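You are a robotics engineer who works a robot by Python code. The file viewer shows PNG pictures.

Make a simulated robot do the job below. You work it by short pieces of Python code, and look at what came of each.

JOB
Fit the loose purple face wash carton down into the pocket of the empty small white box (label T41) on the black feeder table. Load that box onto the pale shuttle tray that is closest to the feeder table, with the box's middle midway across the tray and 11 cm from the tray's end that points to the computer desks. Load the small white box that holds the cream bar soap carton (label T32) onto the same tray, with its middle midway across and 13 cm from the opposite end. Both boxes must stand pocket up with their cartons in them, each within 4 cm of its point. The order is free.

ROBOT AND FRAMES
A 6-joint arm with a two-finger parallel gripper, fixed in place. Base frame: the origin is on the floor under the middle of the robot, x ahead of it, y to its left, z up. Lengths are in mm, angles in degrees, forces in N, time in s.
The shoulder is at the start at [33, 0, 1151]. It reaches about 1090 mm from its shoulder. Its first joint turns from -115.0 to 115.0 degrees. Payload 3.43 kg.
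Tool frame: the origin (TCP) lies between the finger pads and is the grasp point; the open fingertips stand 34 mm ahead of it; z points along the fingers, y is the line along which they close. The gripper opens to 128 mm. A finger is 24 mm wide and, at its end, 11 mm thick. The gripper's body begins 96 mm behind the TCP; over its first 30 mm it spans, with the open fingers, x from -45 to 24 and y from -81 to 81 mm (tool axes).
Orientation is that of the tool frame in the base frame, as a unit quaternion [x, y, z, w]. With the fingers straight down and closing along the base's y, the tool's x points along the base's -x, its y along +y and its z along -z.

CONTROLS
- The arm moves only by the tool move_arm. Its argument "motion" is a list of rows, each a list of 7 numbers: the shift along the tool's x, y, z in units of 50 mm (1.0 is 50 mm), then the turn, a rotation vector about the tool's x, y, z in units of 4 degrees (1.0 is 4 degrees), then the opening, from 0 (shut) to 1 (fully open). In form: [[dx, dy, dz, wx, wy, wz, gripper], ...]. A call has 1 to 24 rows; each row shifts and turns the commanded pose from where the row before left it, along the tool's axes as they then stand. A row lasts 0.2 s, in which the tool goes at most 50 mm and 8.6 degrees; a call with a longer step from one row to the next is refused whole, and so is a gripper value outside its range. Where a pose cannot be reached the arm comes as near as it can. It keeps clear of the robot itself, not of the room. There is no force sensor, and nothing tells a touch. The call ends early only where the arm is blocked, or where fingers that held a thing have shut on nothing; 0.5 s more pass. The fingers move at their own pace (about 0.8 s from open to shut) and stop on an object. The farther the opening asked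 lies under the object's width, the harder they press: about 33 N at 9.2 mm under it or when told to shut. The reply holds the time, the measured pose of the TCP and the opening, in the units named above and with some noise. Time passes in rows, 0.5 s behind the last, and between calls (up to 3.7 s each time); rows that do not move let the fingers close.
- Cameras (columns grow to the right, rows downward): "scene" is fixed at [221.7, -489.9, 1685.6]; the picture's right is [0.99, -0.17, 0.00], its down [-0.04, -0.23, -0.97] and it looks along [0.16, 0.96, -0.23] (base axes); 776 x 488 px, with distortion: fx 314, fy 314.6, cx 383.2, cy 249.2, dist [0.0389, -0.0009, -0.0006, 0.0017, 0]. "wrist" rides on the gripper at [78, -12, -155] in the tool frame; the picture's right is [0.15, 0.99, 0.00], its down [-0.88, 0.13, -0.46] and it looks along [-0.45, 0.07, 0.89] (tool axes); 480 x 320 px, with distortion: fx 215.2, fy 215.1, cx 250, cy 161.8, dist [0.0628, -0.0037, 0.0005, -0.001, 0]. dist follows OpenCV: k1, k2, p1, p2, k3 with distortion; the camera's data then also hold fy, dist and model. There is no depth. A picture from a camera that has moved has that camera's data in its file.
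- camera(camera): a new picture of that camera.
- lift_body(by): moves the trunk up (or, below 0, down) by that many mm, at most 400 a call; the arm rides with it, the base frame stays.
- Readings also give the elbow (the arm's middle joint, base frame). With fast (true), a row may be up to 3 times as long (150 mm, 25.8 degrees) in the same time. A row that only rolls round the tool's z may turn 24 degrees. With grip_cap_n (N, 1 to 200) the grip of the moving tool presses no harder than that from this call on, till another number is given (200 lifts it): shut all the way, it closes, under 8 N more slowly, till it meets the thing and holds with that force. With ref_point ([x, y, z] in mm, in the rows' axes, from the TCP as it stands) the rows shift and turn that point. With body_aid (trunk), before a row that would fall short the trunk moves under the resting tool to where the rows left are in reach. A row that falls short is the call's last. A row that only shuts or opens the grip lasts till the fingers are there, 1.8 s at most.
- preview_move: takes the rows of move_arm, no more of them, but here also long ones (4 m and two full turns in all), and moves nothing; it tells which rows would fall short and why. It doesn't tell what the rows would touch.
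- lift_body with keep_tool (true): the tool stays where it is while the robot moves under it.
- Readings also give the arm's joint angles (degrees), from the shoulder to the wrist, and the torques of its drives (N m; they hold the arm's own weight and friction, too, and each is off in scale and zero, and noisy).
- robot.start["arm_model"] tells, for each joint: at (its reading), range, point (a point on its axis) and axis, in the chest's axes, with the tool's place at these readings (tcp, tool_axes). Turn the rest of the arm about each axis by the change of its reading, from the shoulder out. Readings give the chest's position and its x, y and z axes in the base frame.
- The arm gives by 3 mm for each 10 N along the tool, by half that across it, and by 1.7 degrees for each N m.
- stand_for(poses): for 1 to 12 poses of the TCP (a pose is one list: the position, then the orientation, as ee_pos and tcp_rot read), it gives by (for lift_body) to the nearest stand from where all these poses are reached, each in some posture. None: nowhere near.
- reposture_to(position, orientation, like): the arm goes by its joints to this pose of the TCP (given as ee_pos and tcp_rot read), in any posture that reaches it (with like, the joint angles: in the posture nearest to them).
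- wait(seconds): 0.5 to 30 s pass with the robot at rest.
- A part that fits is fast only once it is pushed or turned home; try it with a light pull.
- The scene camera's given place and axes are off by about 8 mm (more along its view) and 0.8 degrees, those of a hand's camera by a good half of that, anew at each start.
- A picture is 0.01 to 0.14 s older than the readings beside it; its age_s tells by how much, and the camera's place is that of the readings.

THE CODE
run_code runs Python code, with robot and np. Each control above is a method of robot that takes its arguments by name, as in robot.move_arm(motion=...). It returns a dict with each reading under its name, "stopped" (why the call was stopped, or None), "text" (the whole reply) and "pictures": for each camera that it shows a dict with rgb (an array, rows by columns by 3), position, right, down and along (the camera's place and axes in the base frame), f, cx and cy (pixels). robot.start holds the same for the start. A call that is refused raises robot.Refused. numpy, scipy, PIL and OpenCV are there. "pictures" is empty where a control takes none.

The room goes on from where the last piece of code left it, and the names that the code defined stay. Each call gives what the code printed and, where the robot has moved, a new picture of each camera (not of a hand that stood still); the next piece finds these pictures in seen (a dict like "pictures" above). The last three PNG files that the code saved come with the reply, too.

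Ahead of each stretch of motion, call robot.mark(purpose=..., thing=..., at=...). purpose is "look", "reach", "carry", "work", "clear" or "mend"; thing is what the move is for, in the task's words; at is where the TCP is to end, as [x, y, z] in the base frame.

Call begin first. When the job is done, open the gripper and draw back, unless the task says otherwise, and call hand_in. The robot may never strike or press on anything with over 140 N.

Request:
begin()

```text
The code runs in /workdir/runs/start0.
time: 0.0
ee_pos: [446.5, 352.6, 1219.1]
tcp_rot: [0.001, 1.0, 0.0, 0.001]
width: 128.1
joint angles: [-40.4, 12.2, 0.0, 94.7, 0.0, 73.1, 40.4]
joint torques: [-0.79, -31.43, -0.8, -8.56, 0.12, -0.3, 0.27]
elbow: [129.7, 82.5, 1553.2]
trunk travel left (down, up): [-666.0, 124.0]
chest position: [30.9, 0.4, 1151.6]
chest axes: [[1.0, 0.0, 0.0], [0.0, 1.0, -0.0001], [0.0, 0.0001, 1.0]]
at 0 s; pictures: scene, wrist
```

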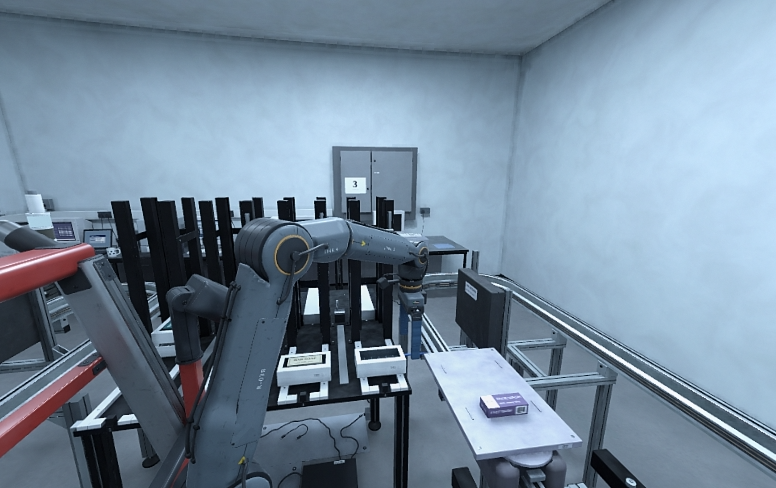

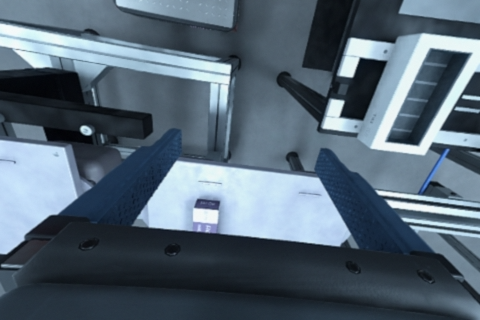

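```python
import cv2, json
from PIL import Image
s=robot.start
print(s.keys())
for k,v in s.items():
    if k!='pictures': print(k,v)
for n,p in s['pictures'].items():
    print(n,{k:v for k,v in p.items() if k!='rgb'})
im=s['pictures']['scene']['rgb']
Image.fromarray(im[270:488,240:640]).resize((1600,872),Image.BICUBIC).save('a.png')
Image.fromarray(s['pictures']['wrist']['rgb']).resize((1440,960),Image.BICUBIC).save('b.png')
Image.fromarray(im).resize((1552,976),Image.BICUBIC).save('c.png')
```

```text
dict_keys(['stopped', 'text', 'time', 'ee_pos', 'tcp_rot', 'width', 'joint angles', 'joint torques', 'elbow', 'trunk travel left (down, up)', 'chest position', 'chest axes', 'pictures', 'arm_model'])
stopped None
text time: 0.0
ee_pos: [446.5, 352.6, 1219.1]
tcp_rot: [0.001, 1.0, 0.0, 0.001]
width: 128.1
joint angles: [-40.4, 12.2, 0.0, 94.7, 0.0, 73.1, 40.4]
joint torques: [-0.79, -31.43, -0.8, -8.56, 0.12, -0.3, 0.27]
elbow: [129.7, 82.5, 1553.2]
trunk travel left (down, up): [-666.0, 124.0]
chest position: [30.9, 0.4, 1151.6]
chest axes: [[1.0, 0.0, 0.0], [0.0, 1.0, -0.0001], [0.0, 0.0001, 1.0]]
time 0.0
ee_pos [446.5, 352.6, 1219.1]
tcp_rot [0.001, 1.0, 0.0, 0.001]
width 128.1
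joint angles [-40.4, 12.2, 0.0, 94.7, 0.0, 73.1, 40.4]
joint torques [-0.79, -31.43, -0.8, -8.56, 0.12, -0.3, 0.27]
elbow [129.7, 82.5, 1553.2]
trunk travel left (down, up) [-666.0, 124.0]
chest position [30.9, 0.4, 1151.6]
chest axes [[1.0, 0.0, 0.0], [0.0, 1.0, -0.0001], [0.0, 0.0001, 1.0]]
arm_model {'at': [-40.38, 12.2, 0.0, 94.71, 0.0, 73.09, 40.38], 'range': [[-112.0, 112.0], [-18.0, 155.0], [0.0, 0.0], [2.0, 147.0], [-164.0, 164.0], [-115.0, 115.0], [-172.0, 172.0]], 'point': [[0.0, -0.1, -99.9], [0.0, -0.1, 0.1], [20.3, 17.1, 123.3], [98.2, 83.4, 401.9], [205.2, 174.4, 402.2], [413.4, 351.4, 319.1], [413.4, 351.5, 249.1]], 'axis': [[0.0, 0.0001, -1.0], [-0.6479, 0.7617, 0.0001], [0.0, 0.0, 0.0], [-0.6479, 0.7617, 0.0001], [0.7288, 0.6199, -0.2908], [-0.6479, 0.7617, 0.0], [0.0, 0.0, -1.0]], 'slides': [False, False, False, False, False, False, False], 'tcp': [413.4, 351.5, 68.1], 'tool_axes': [[-1.0, -0.0001, 0.0], [-0.0001, 1.0, 0.0], [0.0, 0.0, -1.0]]}
scene {'position': array([ 221.7, -489.9, 1685.6]), 'right': array([ 0.9862, -0.1657,  0.    ]), 'down': array([-0.0382, -0.2275, -0.973 ]), 'along': array([ 0.1612,  0.9596, -0.2307]), 'f': 314.0, 'cx': 383.2, 'cy': 249.2, 'fy': 314.6, 'dist': array([ 0.0389, -0.0009, -0.0006,  0.0017,  0.    ]), 'model': 'radial', 'age_s': 0.079}
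wrist {'position': array([ 368.4,  340.7, 1375.3]), 'right': array([-1.473e-01,  9.891e-01,  3.000e-04]), 'down': array([0.8802, 0.1309, 0.4561]), 'along': array([ 0.451 ,  0.0674, -0.8899]), 'f': 215.2, 'cx': 250.0, 'cy': 161.8, 'fy': 215.1, 'dist': array([ 0.0628, -0.0037,  0.0005, -0.001 ,  0.    ]), 'model': 'radial', 'age_s': 0.027}
at 0 s; pictures: a.png, b.png, c.png
```

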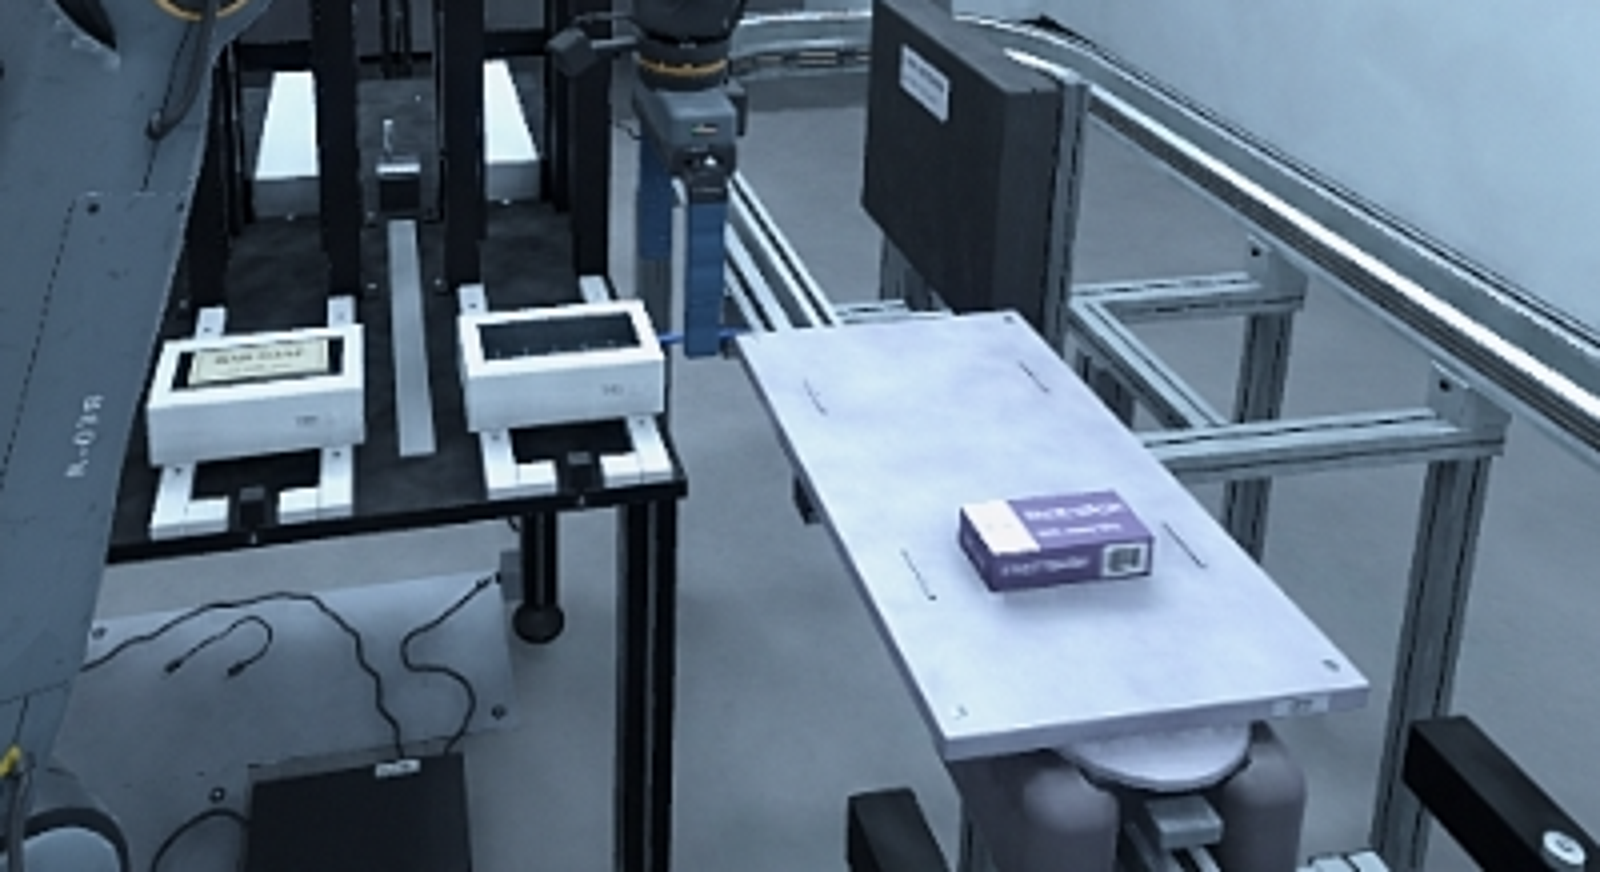

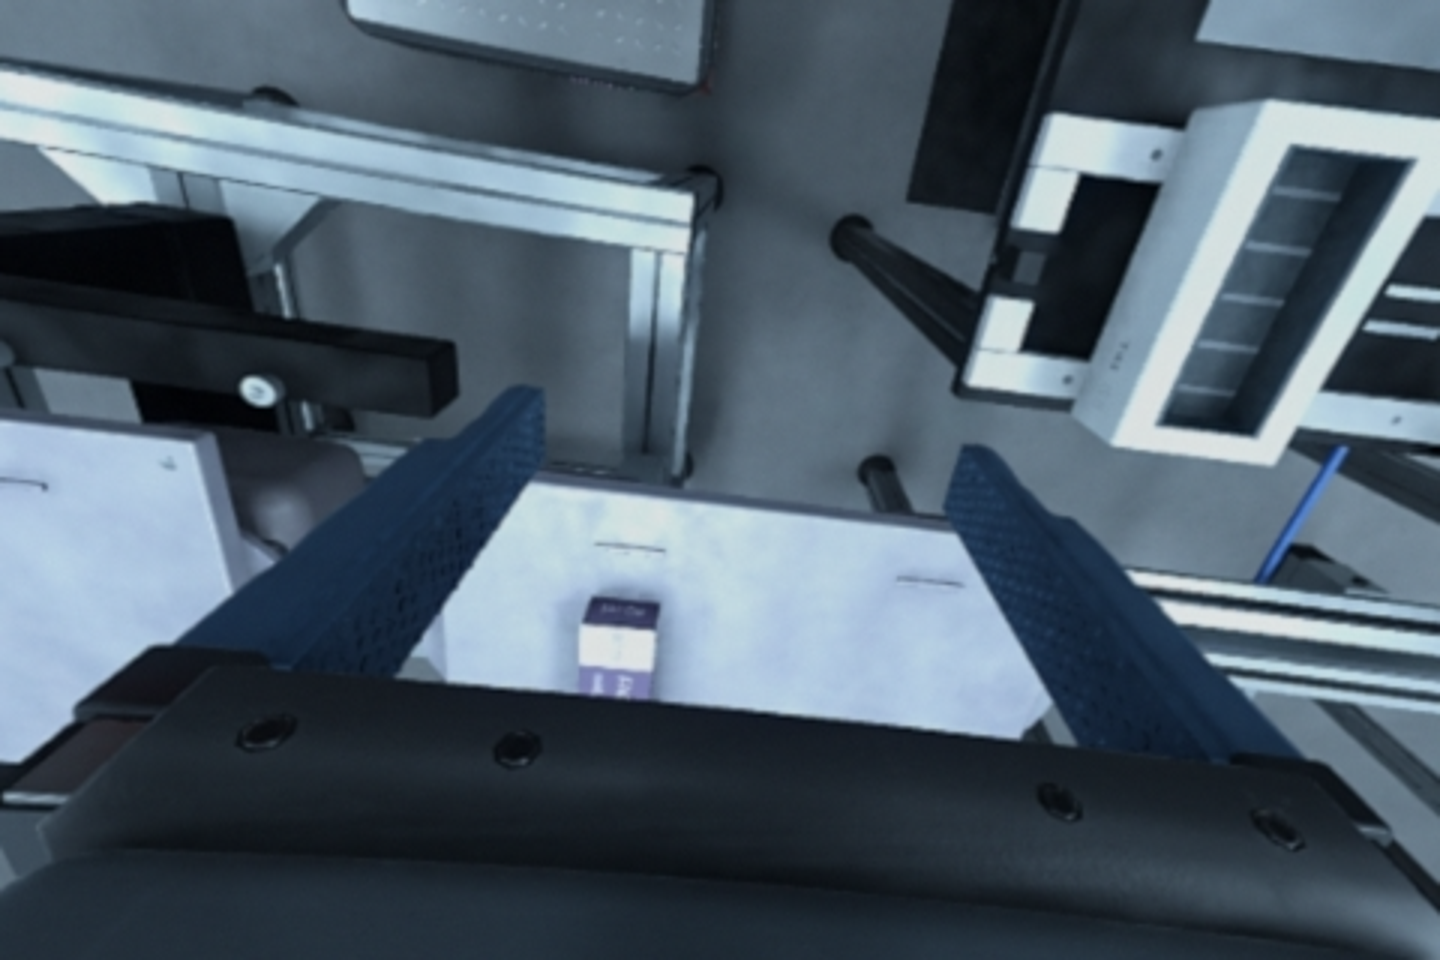

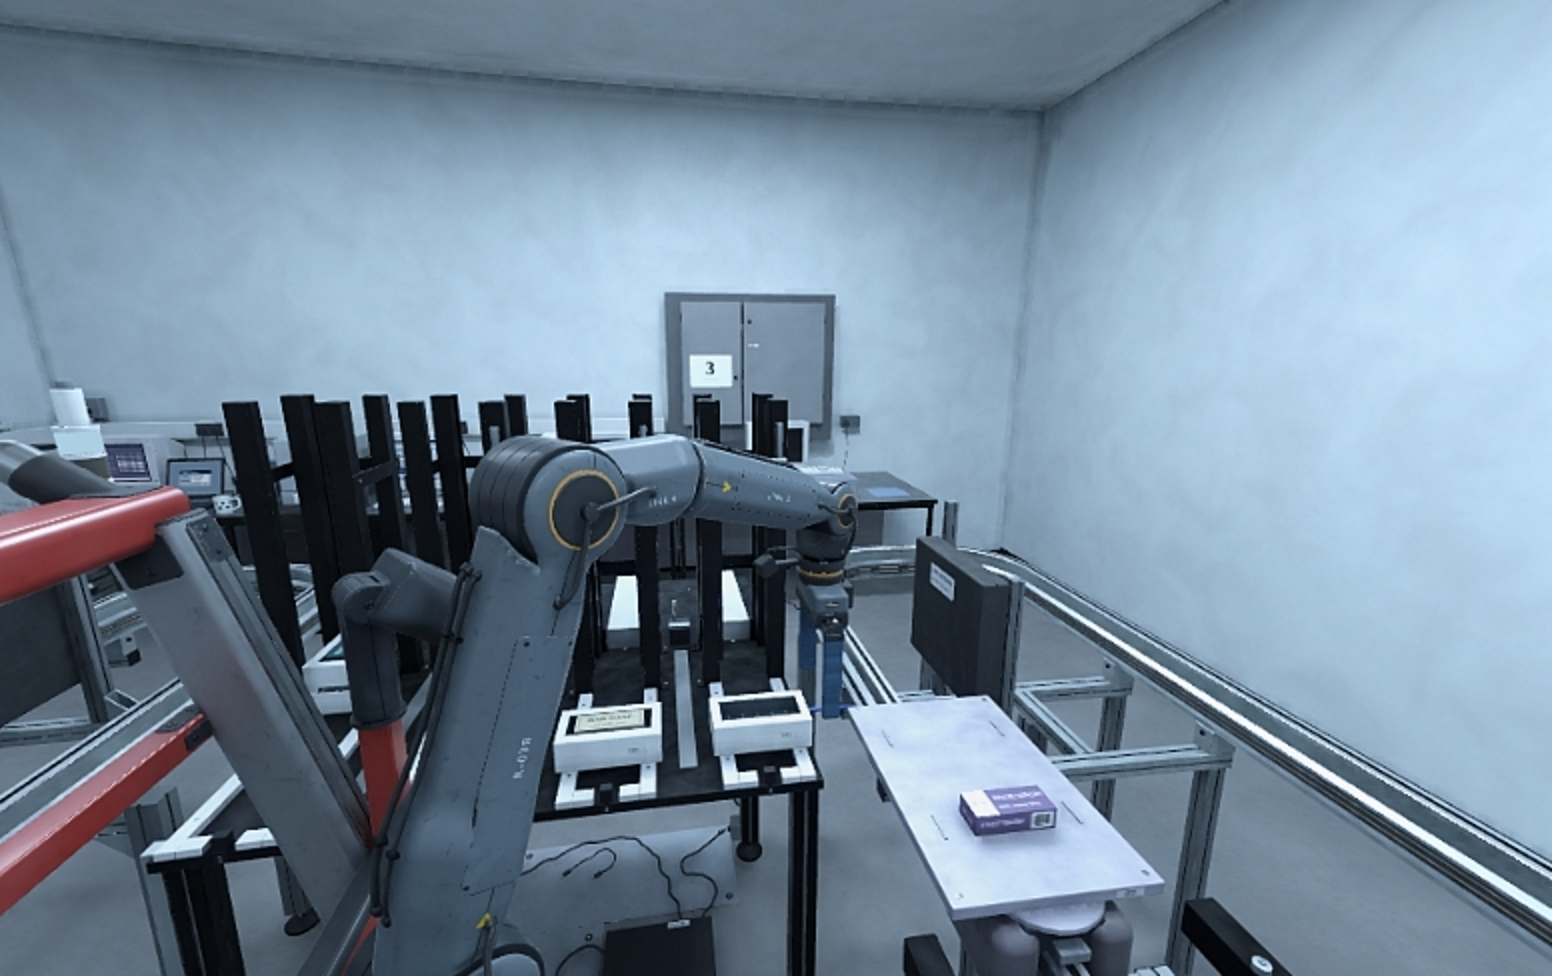

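```python
from scipy.spatial.transform import Rotation as Rot
from scipy.optimize import least_squares
from PIL import ImageDraw
np.set_printoptions(precision=1,suppress=True,linewidth=150)
def Kof(p): return np.array([[p['f'],0,p['cx']],[0,p['fy'],p['cy']],[0,0,1.]])
def Rof(p):
    M=np.array([p['right'],p['down'],p['along']],float)
    u,_,vt=np.linalg.svd(M); return u@vt
def ray(p,uv):
    x=cv2.undistortPointsIter(np.array(uv,float).reshape(1,1,2),Kof(p),np.array(p['dist']),None,None,(3,50,1e-9)).ravel()
    d=Rof(p).T@np.array([x[0],x[1],1]); return d/np.linalg.norm(d)
def onz(p,uv,z):
    d=ray(p,uv); o=np.array(p['position']); return o+d*(z-o[2])/d[2]
def proj(p,P):
    P=np.atleast_2d(np.array(P,float)); c=(P-np.array(p['position']))@Rof(p).T
    return cv2.projectPoints(c,np.zeros(3),np.zeros(3),Kof(p),np.array(p['dist']))[0].reshape(-1,2)
def tri(*obs):
    A=np.zeros((3,3));b=np.zeros(3)
    for p,uv in obs:
        d=ray(p,uv);M=np.eye(3)-np.outer(d,d);A+=M;b+=M@np.array(p['position'])
    P=np.linalg.solve(A,b)
    return P,[np.round(proj(p,P)[0]-uv,1) for p,uv in obs]
def avg(cam,n=6):
    ps=[robot.camera(camera=cam)['pictures'][cam] for i in range(n)]
    p=dict(ps[-1]); p['rgb']=np.mean([q['rgb'].astype(float) for q in ps],0).round().astype(np.uint8)
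    for k in ['position','right','down','along']: p[k]=np.mean([q[k] for q in ps],0)
    return p
def zoom(p,x0,y0,x1,y1,name,k=None,pts=None,lines=None,gamma=1,step=10):
    if k is None: k=int(min(1400/(x1-x0),1000/(y1-y0)))
    a=(255*(p['rgb'][y0:y1,x0:x1]/255.)**gamma).astype(np.uint8)
    I=Image.fromarray(a).resize(((x1-x0)*k,(y1-y0)*k),Image.BICUBIC);D=ImageDraw.Draw(I)
    f=lambda u,v:((u-x0+.5)*k,(v-y0+.5)*k)
    for x in range(-(-x0//step)*step,x1,step):
        X=f(x,0)[0];D.line([X,0,X,8],fill='yellow');D.text((X-8,10),str(x),fill='yellow')
        for y in range(-(-y0//step)*step,y1,step):
            X,Y=f(x,y);D.ellipse([X-1,Y-1,X+1,Y+1],fill='orange')
    for y in range(-(-y0//step)*step,y1,step):
        Y=f(0,y)[1];D.line([0,Y,8,Y],fill='yellow');D.text((10,Y-5),str(y),fill='yellow')
    if pts is not None:
        for u,v in pts:
            X,Y=f(u,v);D.ellipse([X-3,Y-3,X+3,Y+3],outline='red')
    if lines is not None:
        for L in lines:
            L=np.array(L,float)
            P=np.concatenate([np.linspace(L[i],L[i+1],10) for i in range(len(L)-1)])
            D.line([f(*q) for q in proj(p,P)],fill='red')
    I.save(name)
S0=avg('scene');W0=avg('wrist')
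zoom(S0,410,335,595,470,'a.png')
zoom(S0,265,330,420,415,'b.png')
zoom(W0,310,20,480,170,'c.png')
```

```text
at 0 s; pictures: a.png, b.png, c.png
```

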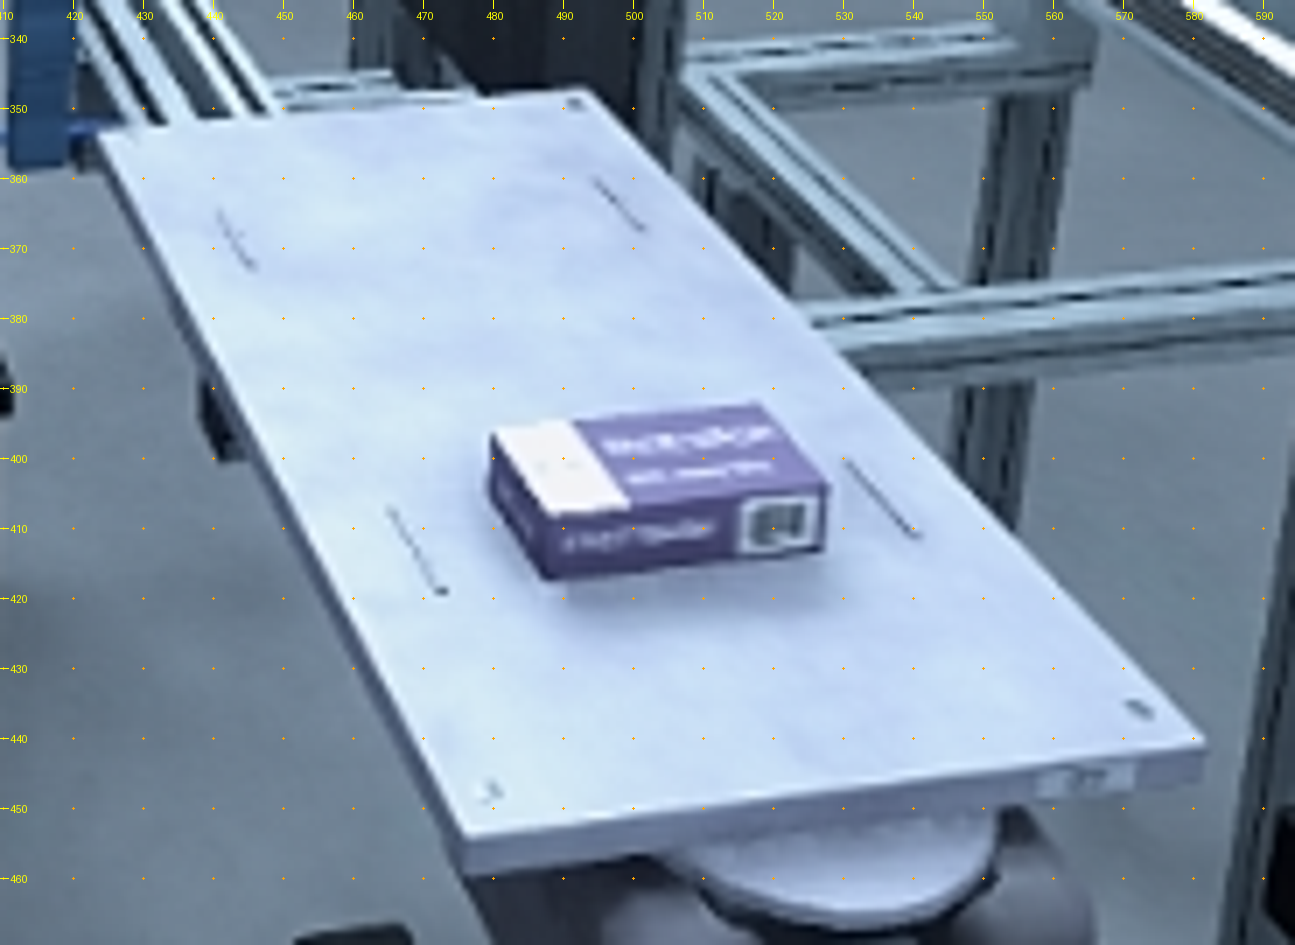

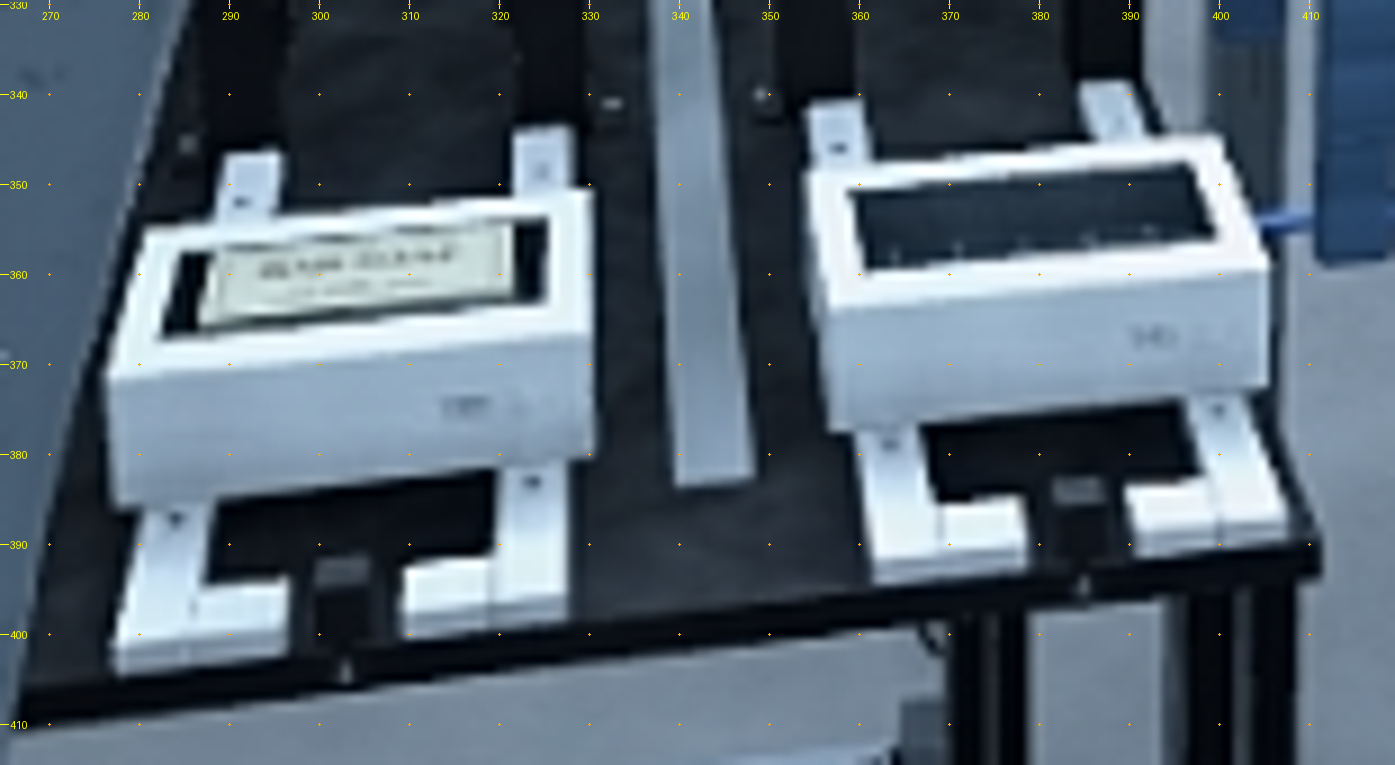

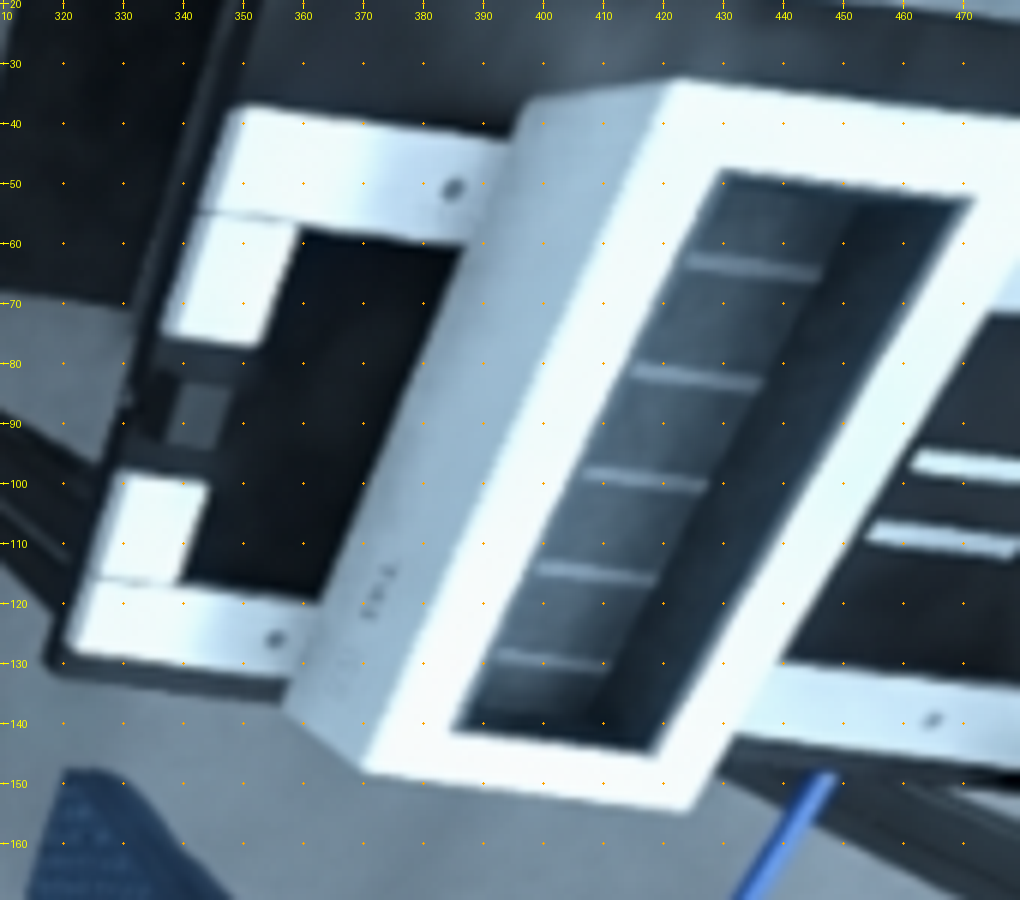

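```python
zoom(W0,130,140,360,250,'a.png')
pairs={'T41 top near-left':((356.6,363.6),(421.3,32.5)),
'T41 top near-right':((405.6,359.0),(369.3,147.8)),
'T41 top far-right':((399.8,344.5),(424.3,154.9)),
'T41 bot near-left':((356.9,377.5),(397.3,36.2)),
'T41 bot near-right':((405.3,372.6),(356.2,137.5)),
'pocket nl':((360.4,359.8),(429.5,47.5)),
'pocket nr':((399.8,356.1),(384.3,141.3)),
'pocket fr':((396.5,347.4),(418.8,145.5)),
'pocket fl':((358.7,350.7),(472.3,52.3)),
'screw1':((363.4,378.8),(385,50.9)),
'screw2':((399.9,375.1),(355.4,126)),
'screw3':((388.8,343.2),(465,139.4)),
'rail nl':((361.6,391.8),(350.5,37)),
'rail nr':((407.6,387.2),(321.5,128)),
'carton far left top':((479.7,395.6),(219,209.5)),
'carton near left top':((487.9,408.2),(193,207.3)),
'carton near left bot':((487.5,417.5),(197,198)),
'mark1':((472.6,419),(198.5,181)),
'mark2':((465,407),(221.5,183)),
'mark3':((446,373),(299,192.5)),
'mark4':((440.5,364.7),(320.5,194.3)),
}
for k,(a,b) in pairs.items(): print(k,*tri((S0,a),(W0,b)))
```

```text
T41 top near-left [305.2 607.2 965.6] [array([1.2, 0.4]), array([ 3.2, -3.5])]
T41 top near-right [500.7 602.5 971.9] [array([ 1.3, -0.4]), array([ 0.8, -2.7])]
T41 top far-right [501.4 714.7 970.6] [array([ 1. , -0.3]), array([ 0.9, -2.3])]
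T41 bot near-left [305.9 607.7 904.4] [array([1.4, 0.4]), array([ 2.7, -3.4])]
T41 bot near-right [501.5 604.8 909.4] [array([ 1.4, -0.4]), array([ 0.8, -2.6])]
pocket nl [322.6 631.1 965.2] [array([1.3, 0.4]), array([ 3.2, -3.4])]
pocket nr [482.7 625.1 972.4] [array([ 1.4, -0.4]), array([ 1.1, -3. ])]
pocket fr [483.5 695.6 969.5] [array([ 1.2, -0.3]), array([ 1.2, -2.6])]
pocket fl [321.8 703.1 962.2] [array([1.1, 0.4]), array([ 3.6, -3. ])]
screw1 [330.6 596.6 903.9] [array([1.4, 0.3]), array([ 2.3, -3.2])]
screw2 [476.8 594.4 907.6] [array([ 1.4, -0.3]), array([ 1. , -2.5])]
screw3 [475.7 837.2 908.5] [array([ 0.9, -0.1]), array([ 1.3, -1.8])]
rail nl [316.6 524.9 902.2] [array([1.6, 0.3]), array([ 2.1, -3.5])]
rail nr [491.5 523.4 904.5] [array([ 1.7, -0.5]), array([ 0.8, -2.9])]
carton far left top [ 670.7  319.1 1008.1] [array([ 1.3, -1.3]), array([ 0.1, -2.8])]
carton near left top [ 670.5  264.7 1008.7] [array([ 1.7, -1.7]), array([ 0.2, -3.4])]
carton near left bot [672.  265.7 975. ] [array([ 1.6, -1.5]), array([ 0.2, -3. ])]
mark1 [626.1 267.1 974.5] [array([ 1.9, -1.5]), array([ 0.3, -3.3])]
mark2 [623.9 316.5 975. ] [array([ 1.8, -1.4]), array([ 0.2, -3.2])]
mark3 [625.5 489.8 974.8] [array([ 1.1, -0.9]), array([ 0. , -2.4])]
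mark4 [620.5 536.  979.1] [array([ 1. , -0.8]), array([-0. , -2.3])]
at 0 s; pictures: a.png
```

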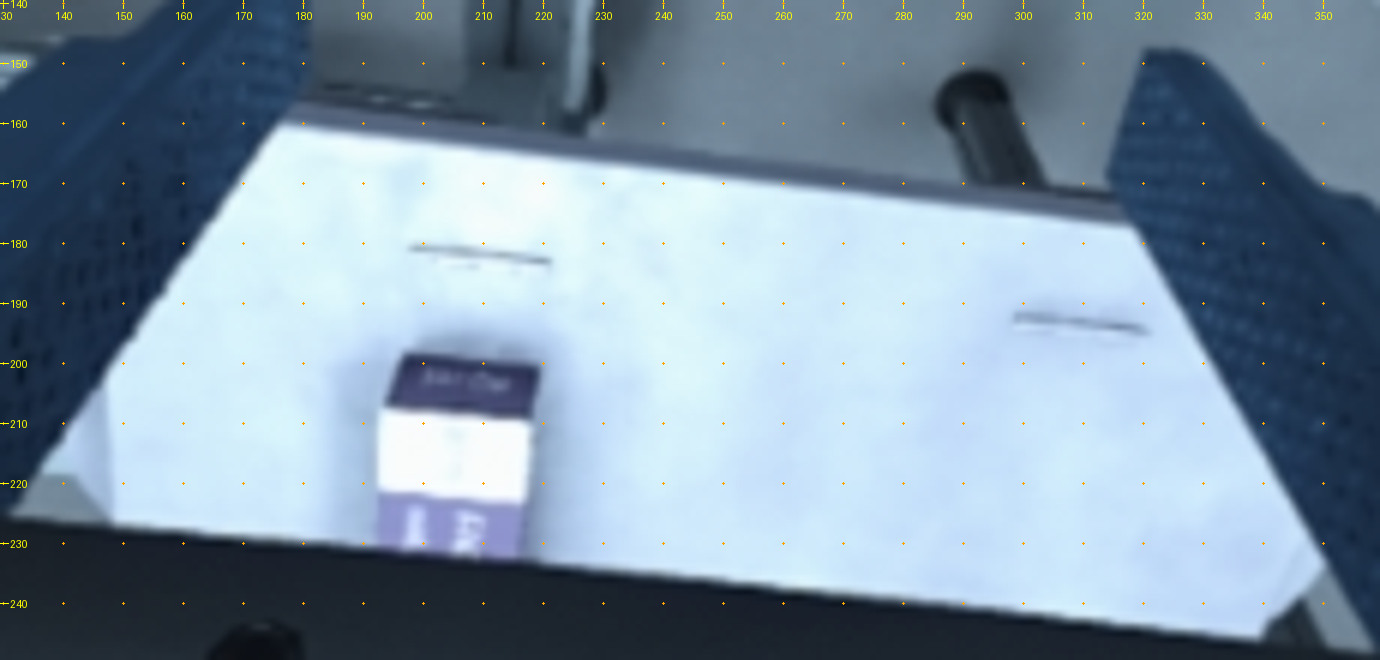

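```python
for n,uv,z in [('c fl',(479.7,395.6),1008),('c nl',(487.9,408.2),1008),('c nr',(528,403.7),1008),('c fr',(517.8,391.8),1008),('c nr b',(527,413),975),('c nl b',(487.5,417.5),975),
 ('t fl',(423.3,353.2),975),('t fr',(493,347.3),975),('t nr',(582,440.5),975),('t nl',(476,454.3),975),
 ('T32 nl',(276.3,371.3),965),('T32 nr',(330.4,366.2),965),('T32 fr',(330.2,350.4),965),('T32 fl',(280.7,354.8),965)]:
    print(n,onz(S0,uv,z))
# pocket depth
for z in [965,950,940,935,930,925,920,910]: print(z,onz(W0,(446,65.3),z),onz(W0,(410,130.5),z))
print(onz(W0,(472.3,52.3),968),onz(W0,(418.8,145.5),968),onz(W0,(429.5,47.5),968),onz(W0,(384.3,141.3),968))
# fingertips
p0=np.array(s['ee_pos']);R0=Rot.from_quat(s['tcp_rot']).as_matrix()
L=[]
for sg in (1,-1):
    L.append([p0+R0@np.array(q) for q in [(12,64*sg,34),(12,75*sg,34),(-12,75*sg,34),(-12,64*sg,34),(12,64*sg,34),(12,64*sg,-60),(-12,64*sg,-60),(-12,64*sg,34)]])
zoom(W0,60,100,420,260,'a.png',lines=L,gamma=.7,step=20)
zoom(S0,370,240,450,370,'b.png',lines=L,gamma=.7)
```

```text
c fl [ 663.9  314.1 1008. ]
c nl [ 662.7  259.7 1008. ]
c nr [ 791.4  259.6 1008. ]
c fr [ 791.9  312.9 1008. ]
c nr b [791.8 260.3 975. ]
c nl b [664.2 260.8 975. ]
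t fl [574.8 624.2 975. ]
t fr [877.9 622.4 975. ]
t nr [877.7 147.8 975. ]
t nl [573. 148. 975.]
T32 nl [ -0.7 614.9 965. ]
T32 nr [199.6 611.8 965. ]
T32 fr [199.1 724.9 965. ]
T32 fl [ -1.  726.9 965. ]
965 [348.8 669.1 965. ] [463.2 668.6 965. ]
950 [348.1 681.2 950. ] [466.6 680.6 950. ]
940 [347.6 689.2 940. ] [468.9 688.6 940. ]
935 [347.4 693.2 935. ] [470.1 692.6 935. ]
930 [347.1 697.2 930. ] [471.2 696.5 930. ]
925 [346.9 701.2 925. ] [472.4 700.5 925. ]
920 [346.6 705.2 920. ] [473.6 704.5 920. ]
910 [346.2 713.2 910. ] [475.9 712.5 910. ]
[327.  695.3 968. ] [489.5 697.5 968. ] [327.9 626.8 968. ] [490.2 628.8 968. ]
at 0 s; pictures: a.png, b.png
```

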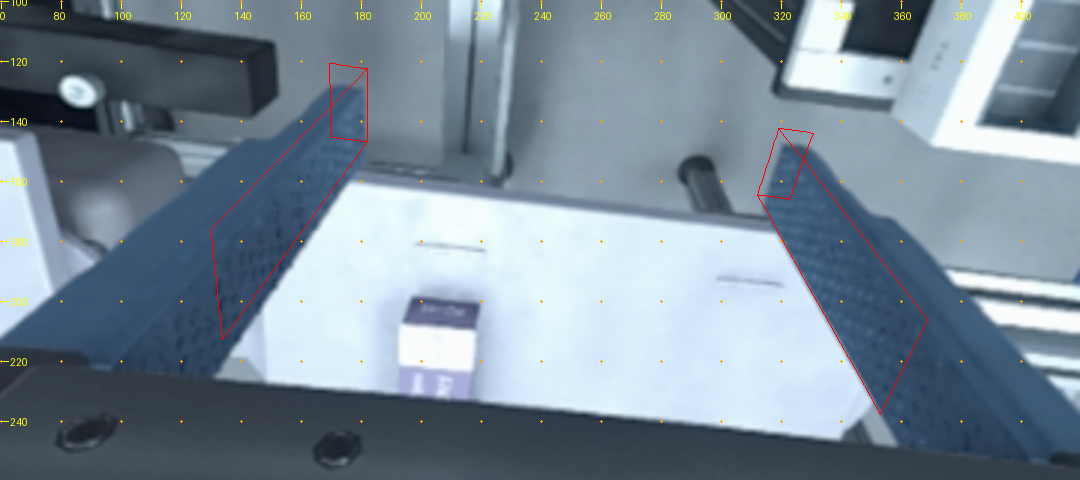

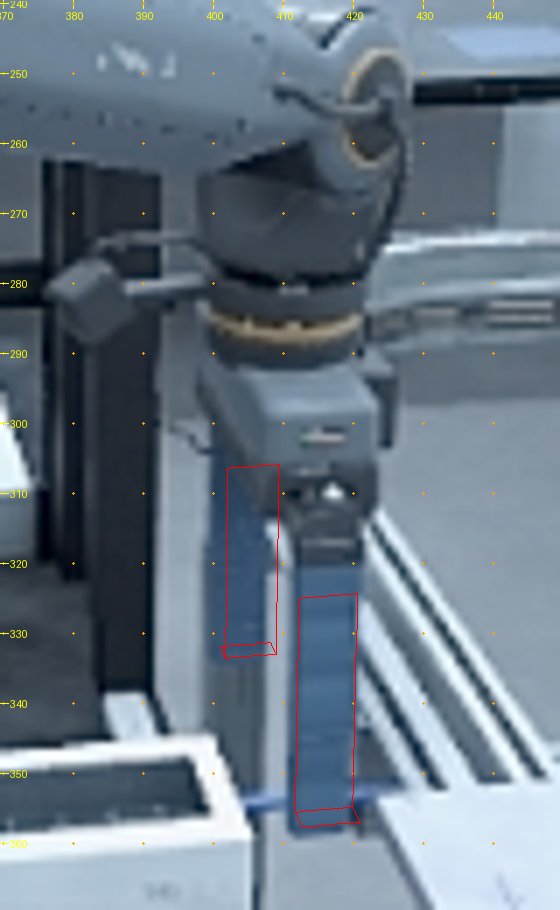

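```python
zoom(W0,125,115,200,185,'a.png',gamma=.6)
zoom(W0,300,135,375,205,'b.png',gamma=.6)
state=dict(s)
def Rdown(yaw=0): return Rot.from_euler('z',yaw,degrees=True)*Rot.from_quat([0,1,0,0])
def rows_for(way,yaw=0,w0=None,w1=None,vmax=42,acc=14,blend=0,vend=None,wspan=(0,1)):
    p0=np.array(state['ee_pos'],float);r0=Rot.from_quat(state['tcp_rot']);r1=Rdown(yaw)
    P=[p0]+[np.array(w,float) for w in way]
    pts=[P[0]]
    for i in range(1,len(P)-1):
        a,b,c=P[i-1],P[i],P[i+1]
        bl=blend[i-1] if hasattr(blend,'__len__') else blend
        la,lc=np.linalg.norm(a-b),np.linalg.norm(c-b)
        A=b+(a-b)/la*min(bl,la*(.95 if i==1 else .5));C=b+(c-b)/lc*min(bl,lc*(.95 if i==len(P)-2 else .5))
        for t in np.linspace(0,1,20): pts.append((1-t)**2*A+2*t*(1-t)*b+t*t*C)
    pts.append(P[-1]);pts=np.array(pts)
    sl=np.r_[0,np.cumsum(np.linalg.norm(np.diff(pts,axis=0),axis=1))];Lt=sl[-1]
    n=1
    while True:
        v=np.array([min(vmax,acc*(i+.6),acc*(n-i-.4)) for i in range(n)])
        if v.sum()>=Lt: break
        n+=1
    ss=np.cumsum(v)/v.sum()
    dr=(r0.inv()*r1).as_rotvec()
    if w0 is None: w0=w1
    rows=[];pp=p0;rr=r0
    for u in ss:
        q=np.array([np.interp(u*Lt,sl,pts[:,k]) for k in range(3)]);r=r0*Rot.from_rotvec(dr*u)
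        uw=np.clip((u-wspan[0])/(wspan[1]-wspan[0]),0,1)
        rows.append([*(rr.inv().apply(q-pp)/50),*(np.degrees((rr.inv()*r).as_rotvec())/4),min(1,(w0+(w1-w0)*uw)/128)])
        pp,rr=q,r
    return [[float(x) for x in r] for r in rows]
def run(rows,**kw):
    global state
    r=robot.move_arm(motion=rows,**kw);state=r
    print(len(rows),'rows',r['stopped'],{k:r[k] for k in ['time','ee_pos','tcp_rot','width','joint angles','joint torques','chest position']})
    return r
rows=rows_for([(705,289,1105)],w0=128,w1=84)
print(np.round(rows,2).tolist())
print(robot.preview_move(motion=rows)['text'])
q=[0,1,0,0]
print(robot.stand_for(poses=[[728,287,1033]+q,[403,662,1000]+q,[403,662,950]+q,[726,513,1020]+q,[726,513,1120]+q,[99,670,950]+q,[99,670,1100]+q,[726,278,1020]+q])['text'])
```

```text
[[-0.14, -0.04, 0.06, 0.0, 0.0, -0.0, 0.99], [-0.38, -0.09, 0.17, 0.0, 0.0, -0.0, 0.96], [-0.62, -0.15, 0.28, 0.0, 0.0, -0.0, 0.92], [-0.72, -0.18, 0.32, 0.0, 0.0, -0.0, 0.88], [-0.72, -0.18, 0.32, 0.0, 0.0, -0.0, 0.83], [-0.72, -0.18, 0.32, 0.0, 0.0, -0.0, 0.78], [-0.72, -0.18, 0.32, 0.0, 0.0, -0.0, 0.73], [-0.62, -0.15, 0.27, 0.0, 0.0, -0.0, 0.69], [-0.38, -0.09, 0.17, 0.0, 0.0, -0.0, 0.67], [-0.14, -0.04, 0.06, 0.0, 0.0, -0.0, 0.66]]
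every row is in reach
by: None
at 0 s; pictures: scene, wrist, a.png, b.png
```

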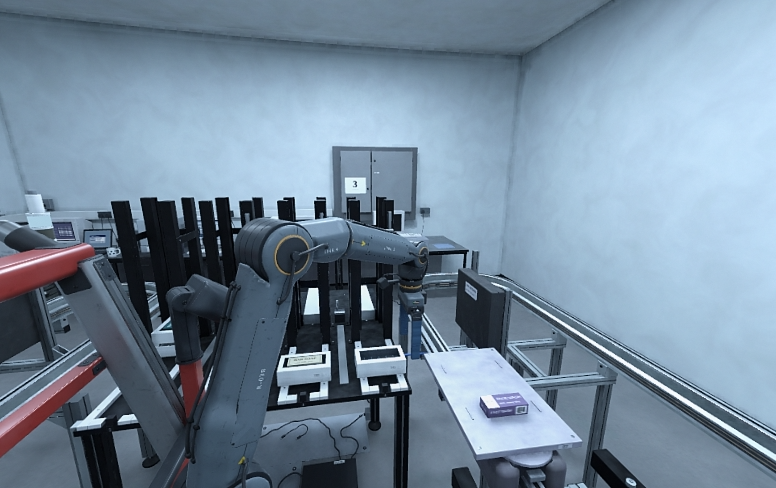

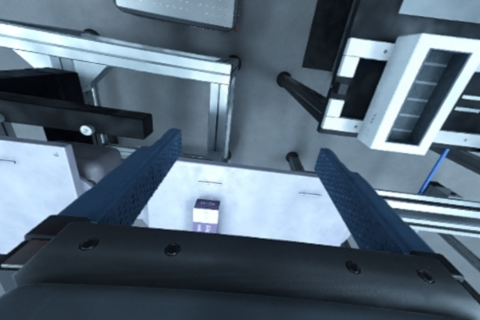

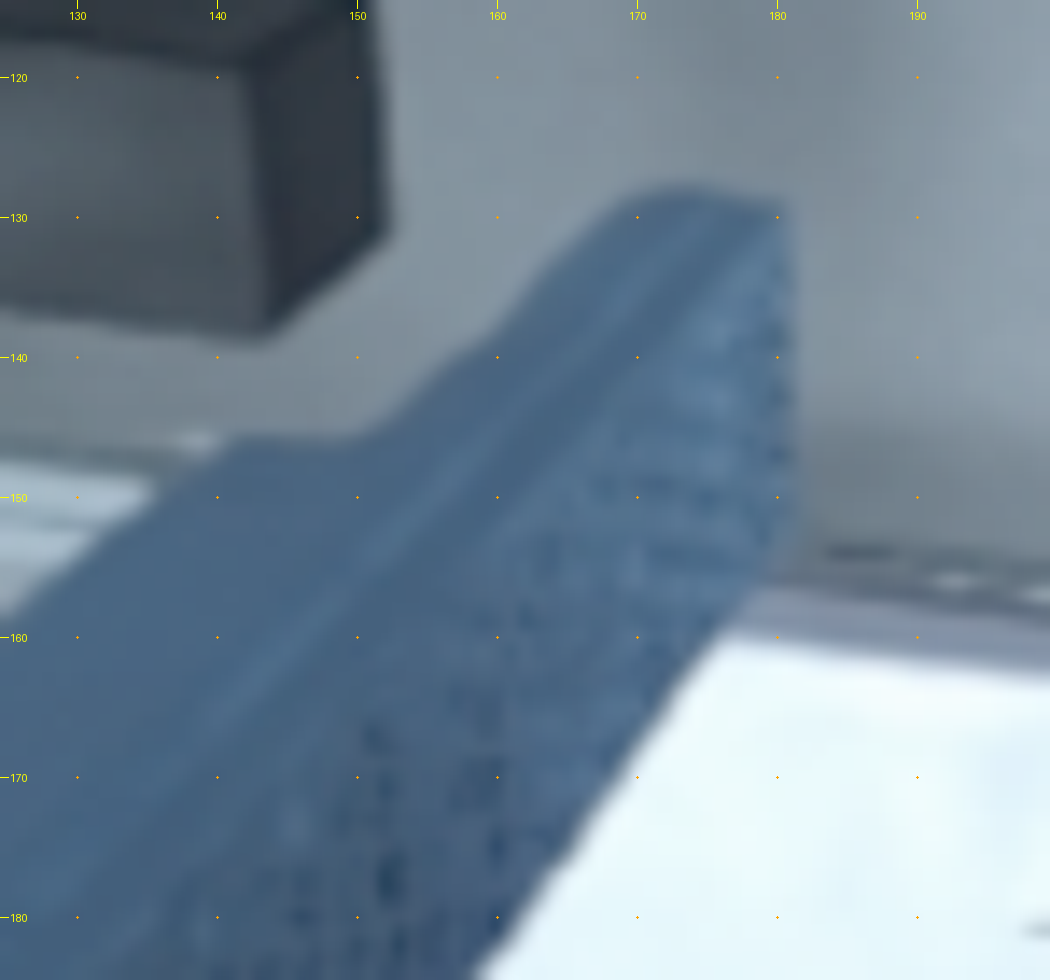

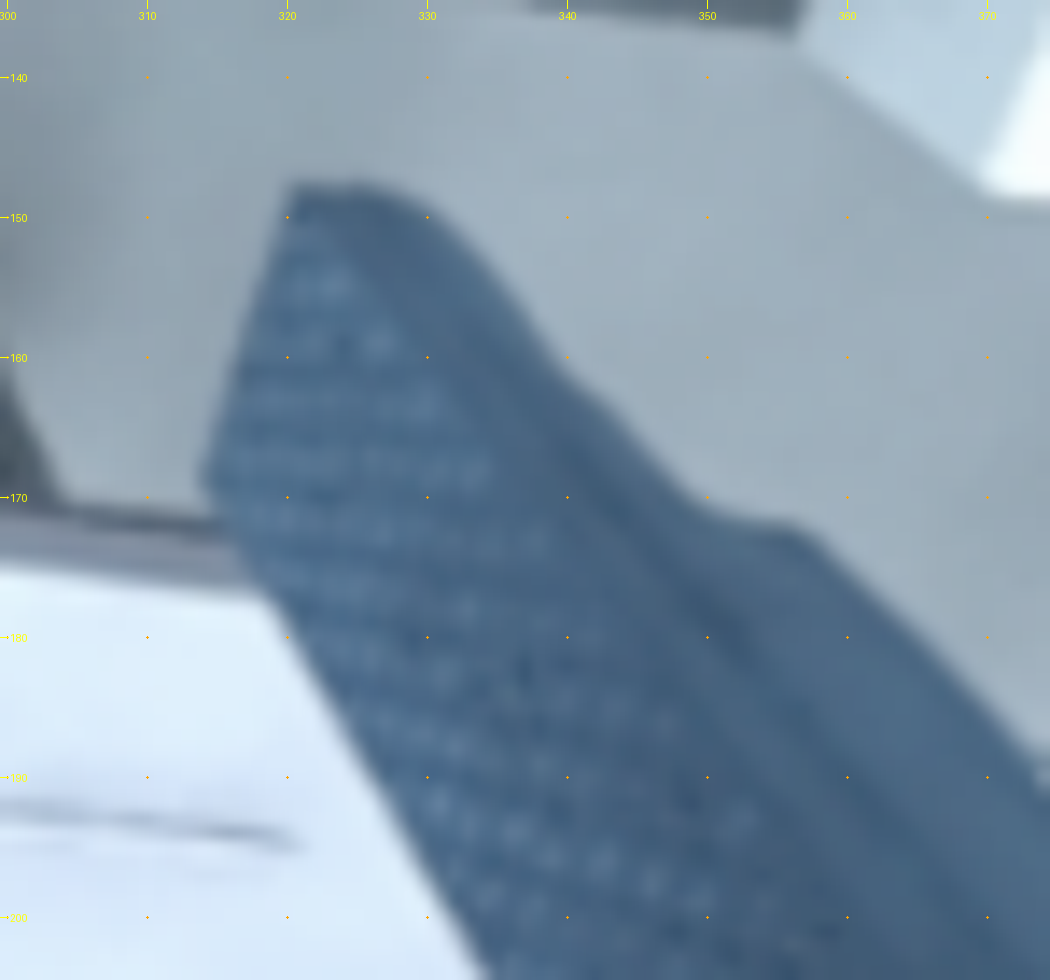

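```python
robot.mark(purpose='reach',thing='purple face wash carton',at=[728,287,1032])
r=run(rows_for([(712,289,1095)],w0=128,w1=84))
def snap(cam='wrist',n=6):
    rs=[robot.camera(camera=cam) for i in range(n)];ps=[r['pictures'][cam] for r in rs]
    p=dict(ps[-1]); p['rgb']=np.mean([q['rgb'].astype(float) for q in ps],0).round().astype(np.uint8)
    for k in ['position','right','down','along']: p[k]=np.mean([q[k] for q in ps],0)
    p['tcp']=np.array(state['ee_pos']);p['q']=np.array(state['tcp_rot']);p['w']=state['width']
    return p
W1=snap();S1=snap('scene')
print(robot.camera(camera='wrist')['text'])
print({k:v for k,v in W1.items() if k!='rgb'})
zoom(W1,0,0,480,260,'a.png',step=20,k=3)
zoom(W1,190,60,310,220,'b.png')
zoom(S1,440,300,560,430,'c.png')
```

```text
10 rows None {'time': 2.5, 'ee_pos': [713.5, 288.7, 1095.3], 'tcp_rot': [0.0, 1.0, 0.002, 0.0], 'width': 85.2, 'joint angles': [-22.8, 44.5, 0.0, 61.4, 0.2, 74.0, 22.6], 'joint torques': [-1.01, -52.38, -1.09, -8.2, -0.1, -0.36, 0.25], 'chest position': [31.0, 0.4, 1151.6]}
taken
{'position': array([ 636.3,  275.8, 1251.2]), 'right': array([-0.1,  1. ,  0. ]), 'down': array([0.9, 0.1, 0.5]), 'along': array([ 0.4,  0.1, -0.9]), 'f': 215.2, 'cx': 250.0, 'cy': 161.8, 'fy': 215.1, 'dist': array([ 0.1, -0. ,  0. , -0. ,  0. ]), 'model': 'radial', 'age_s': 0.026, 'tcp': array([ 713.5,  288.7, 1095.3]), 'q': array([0., 1., 0., 0.]), 'w': 85.2}
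at 2 s; pictures: scene, wrist, a.png, b.png, c.png
```

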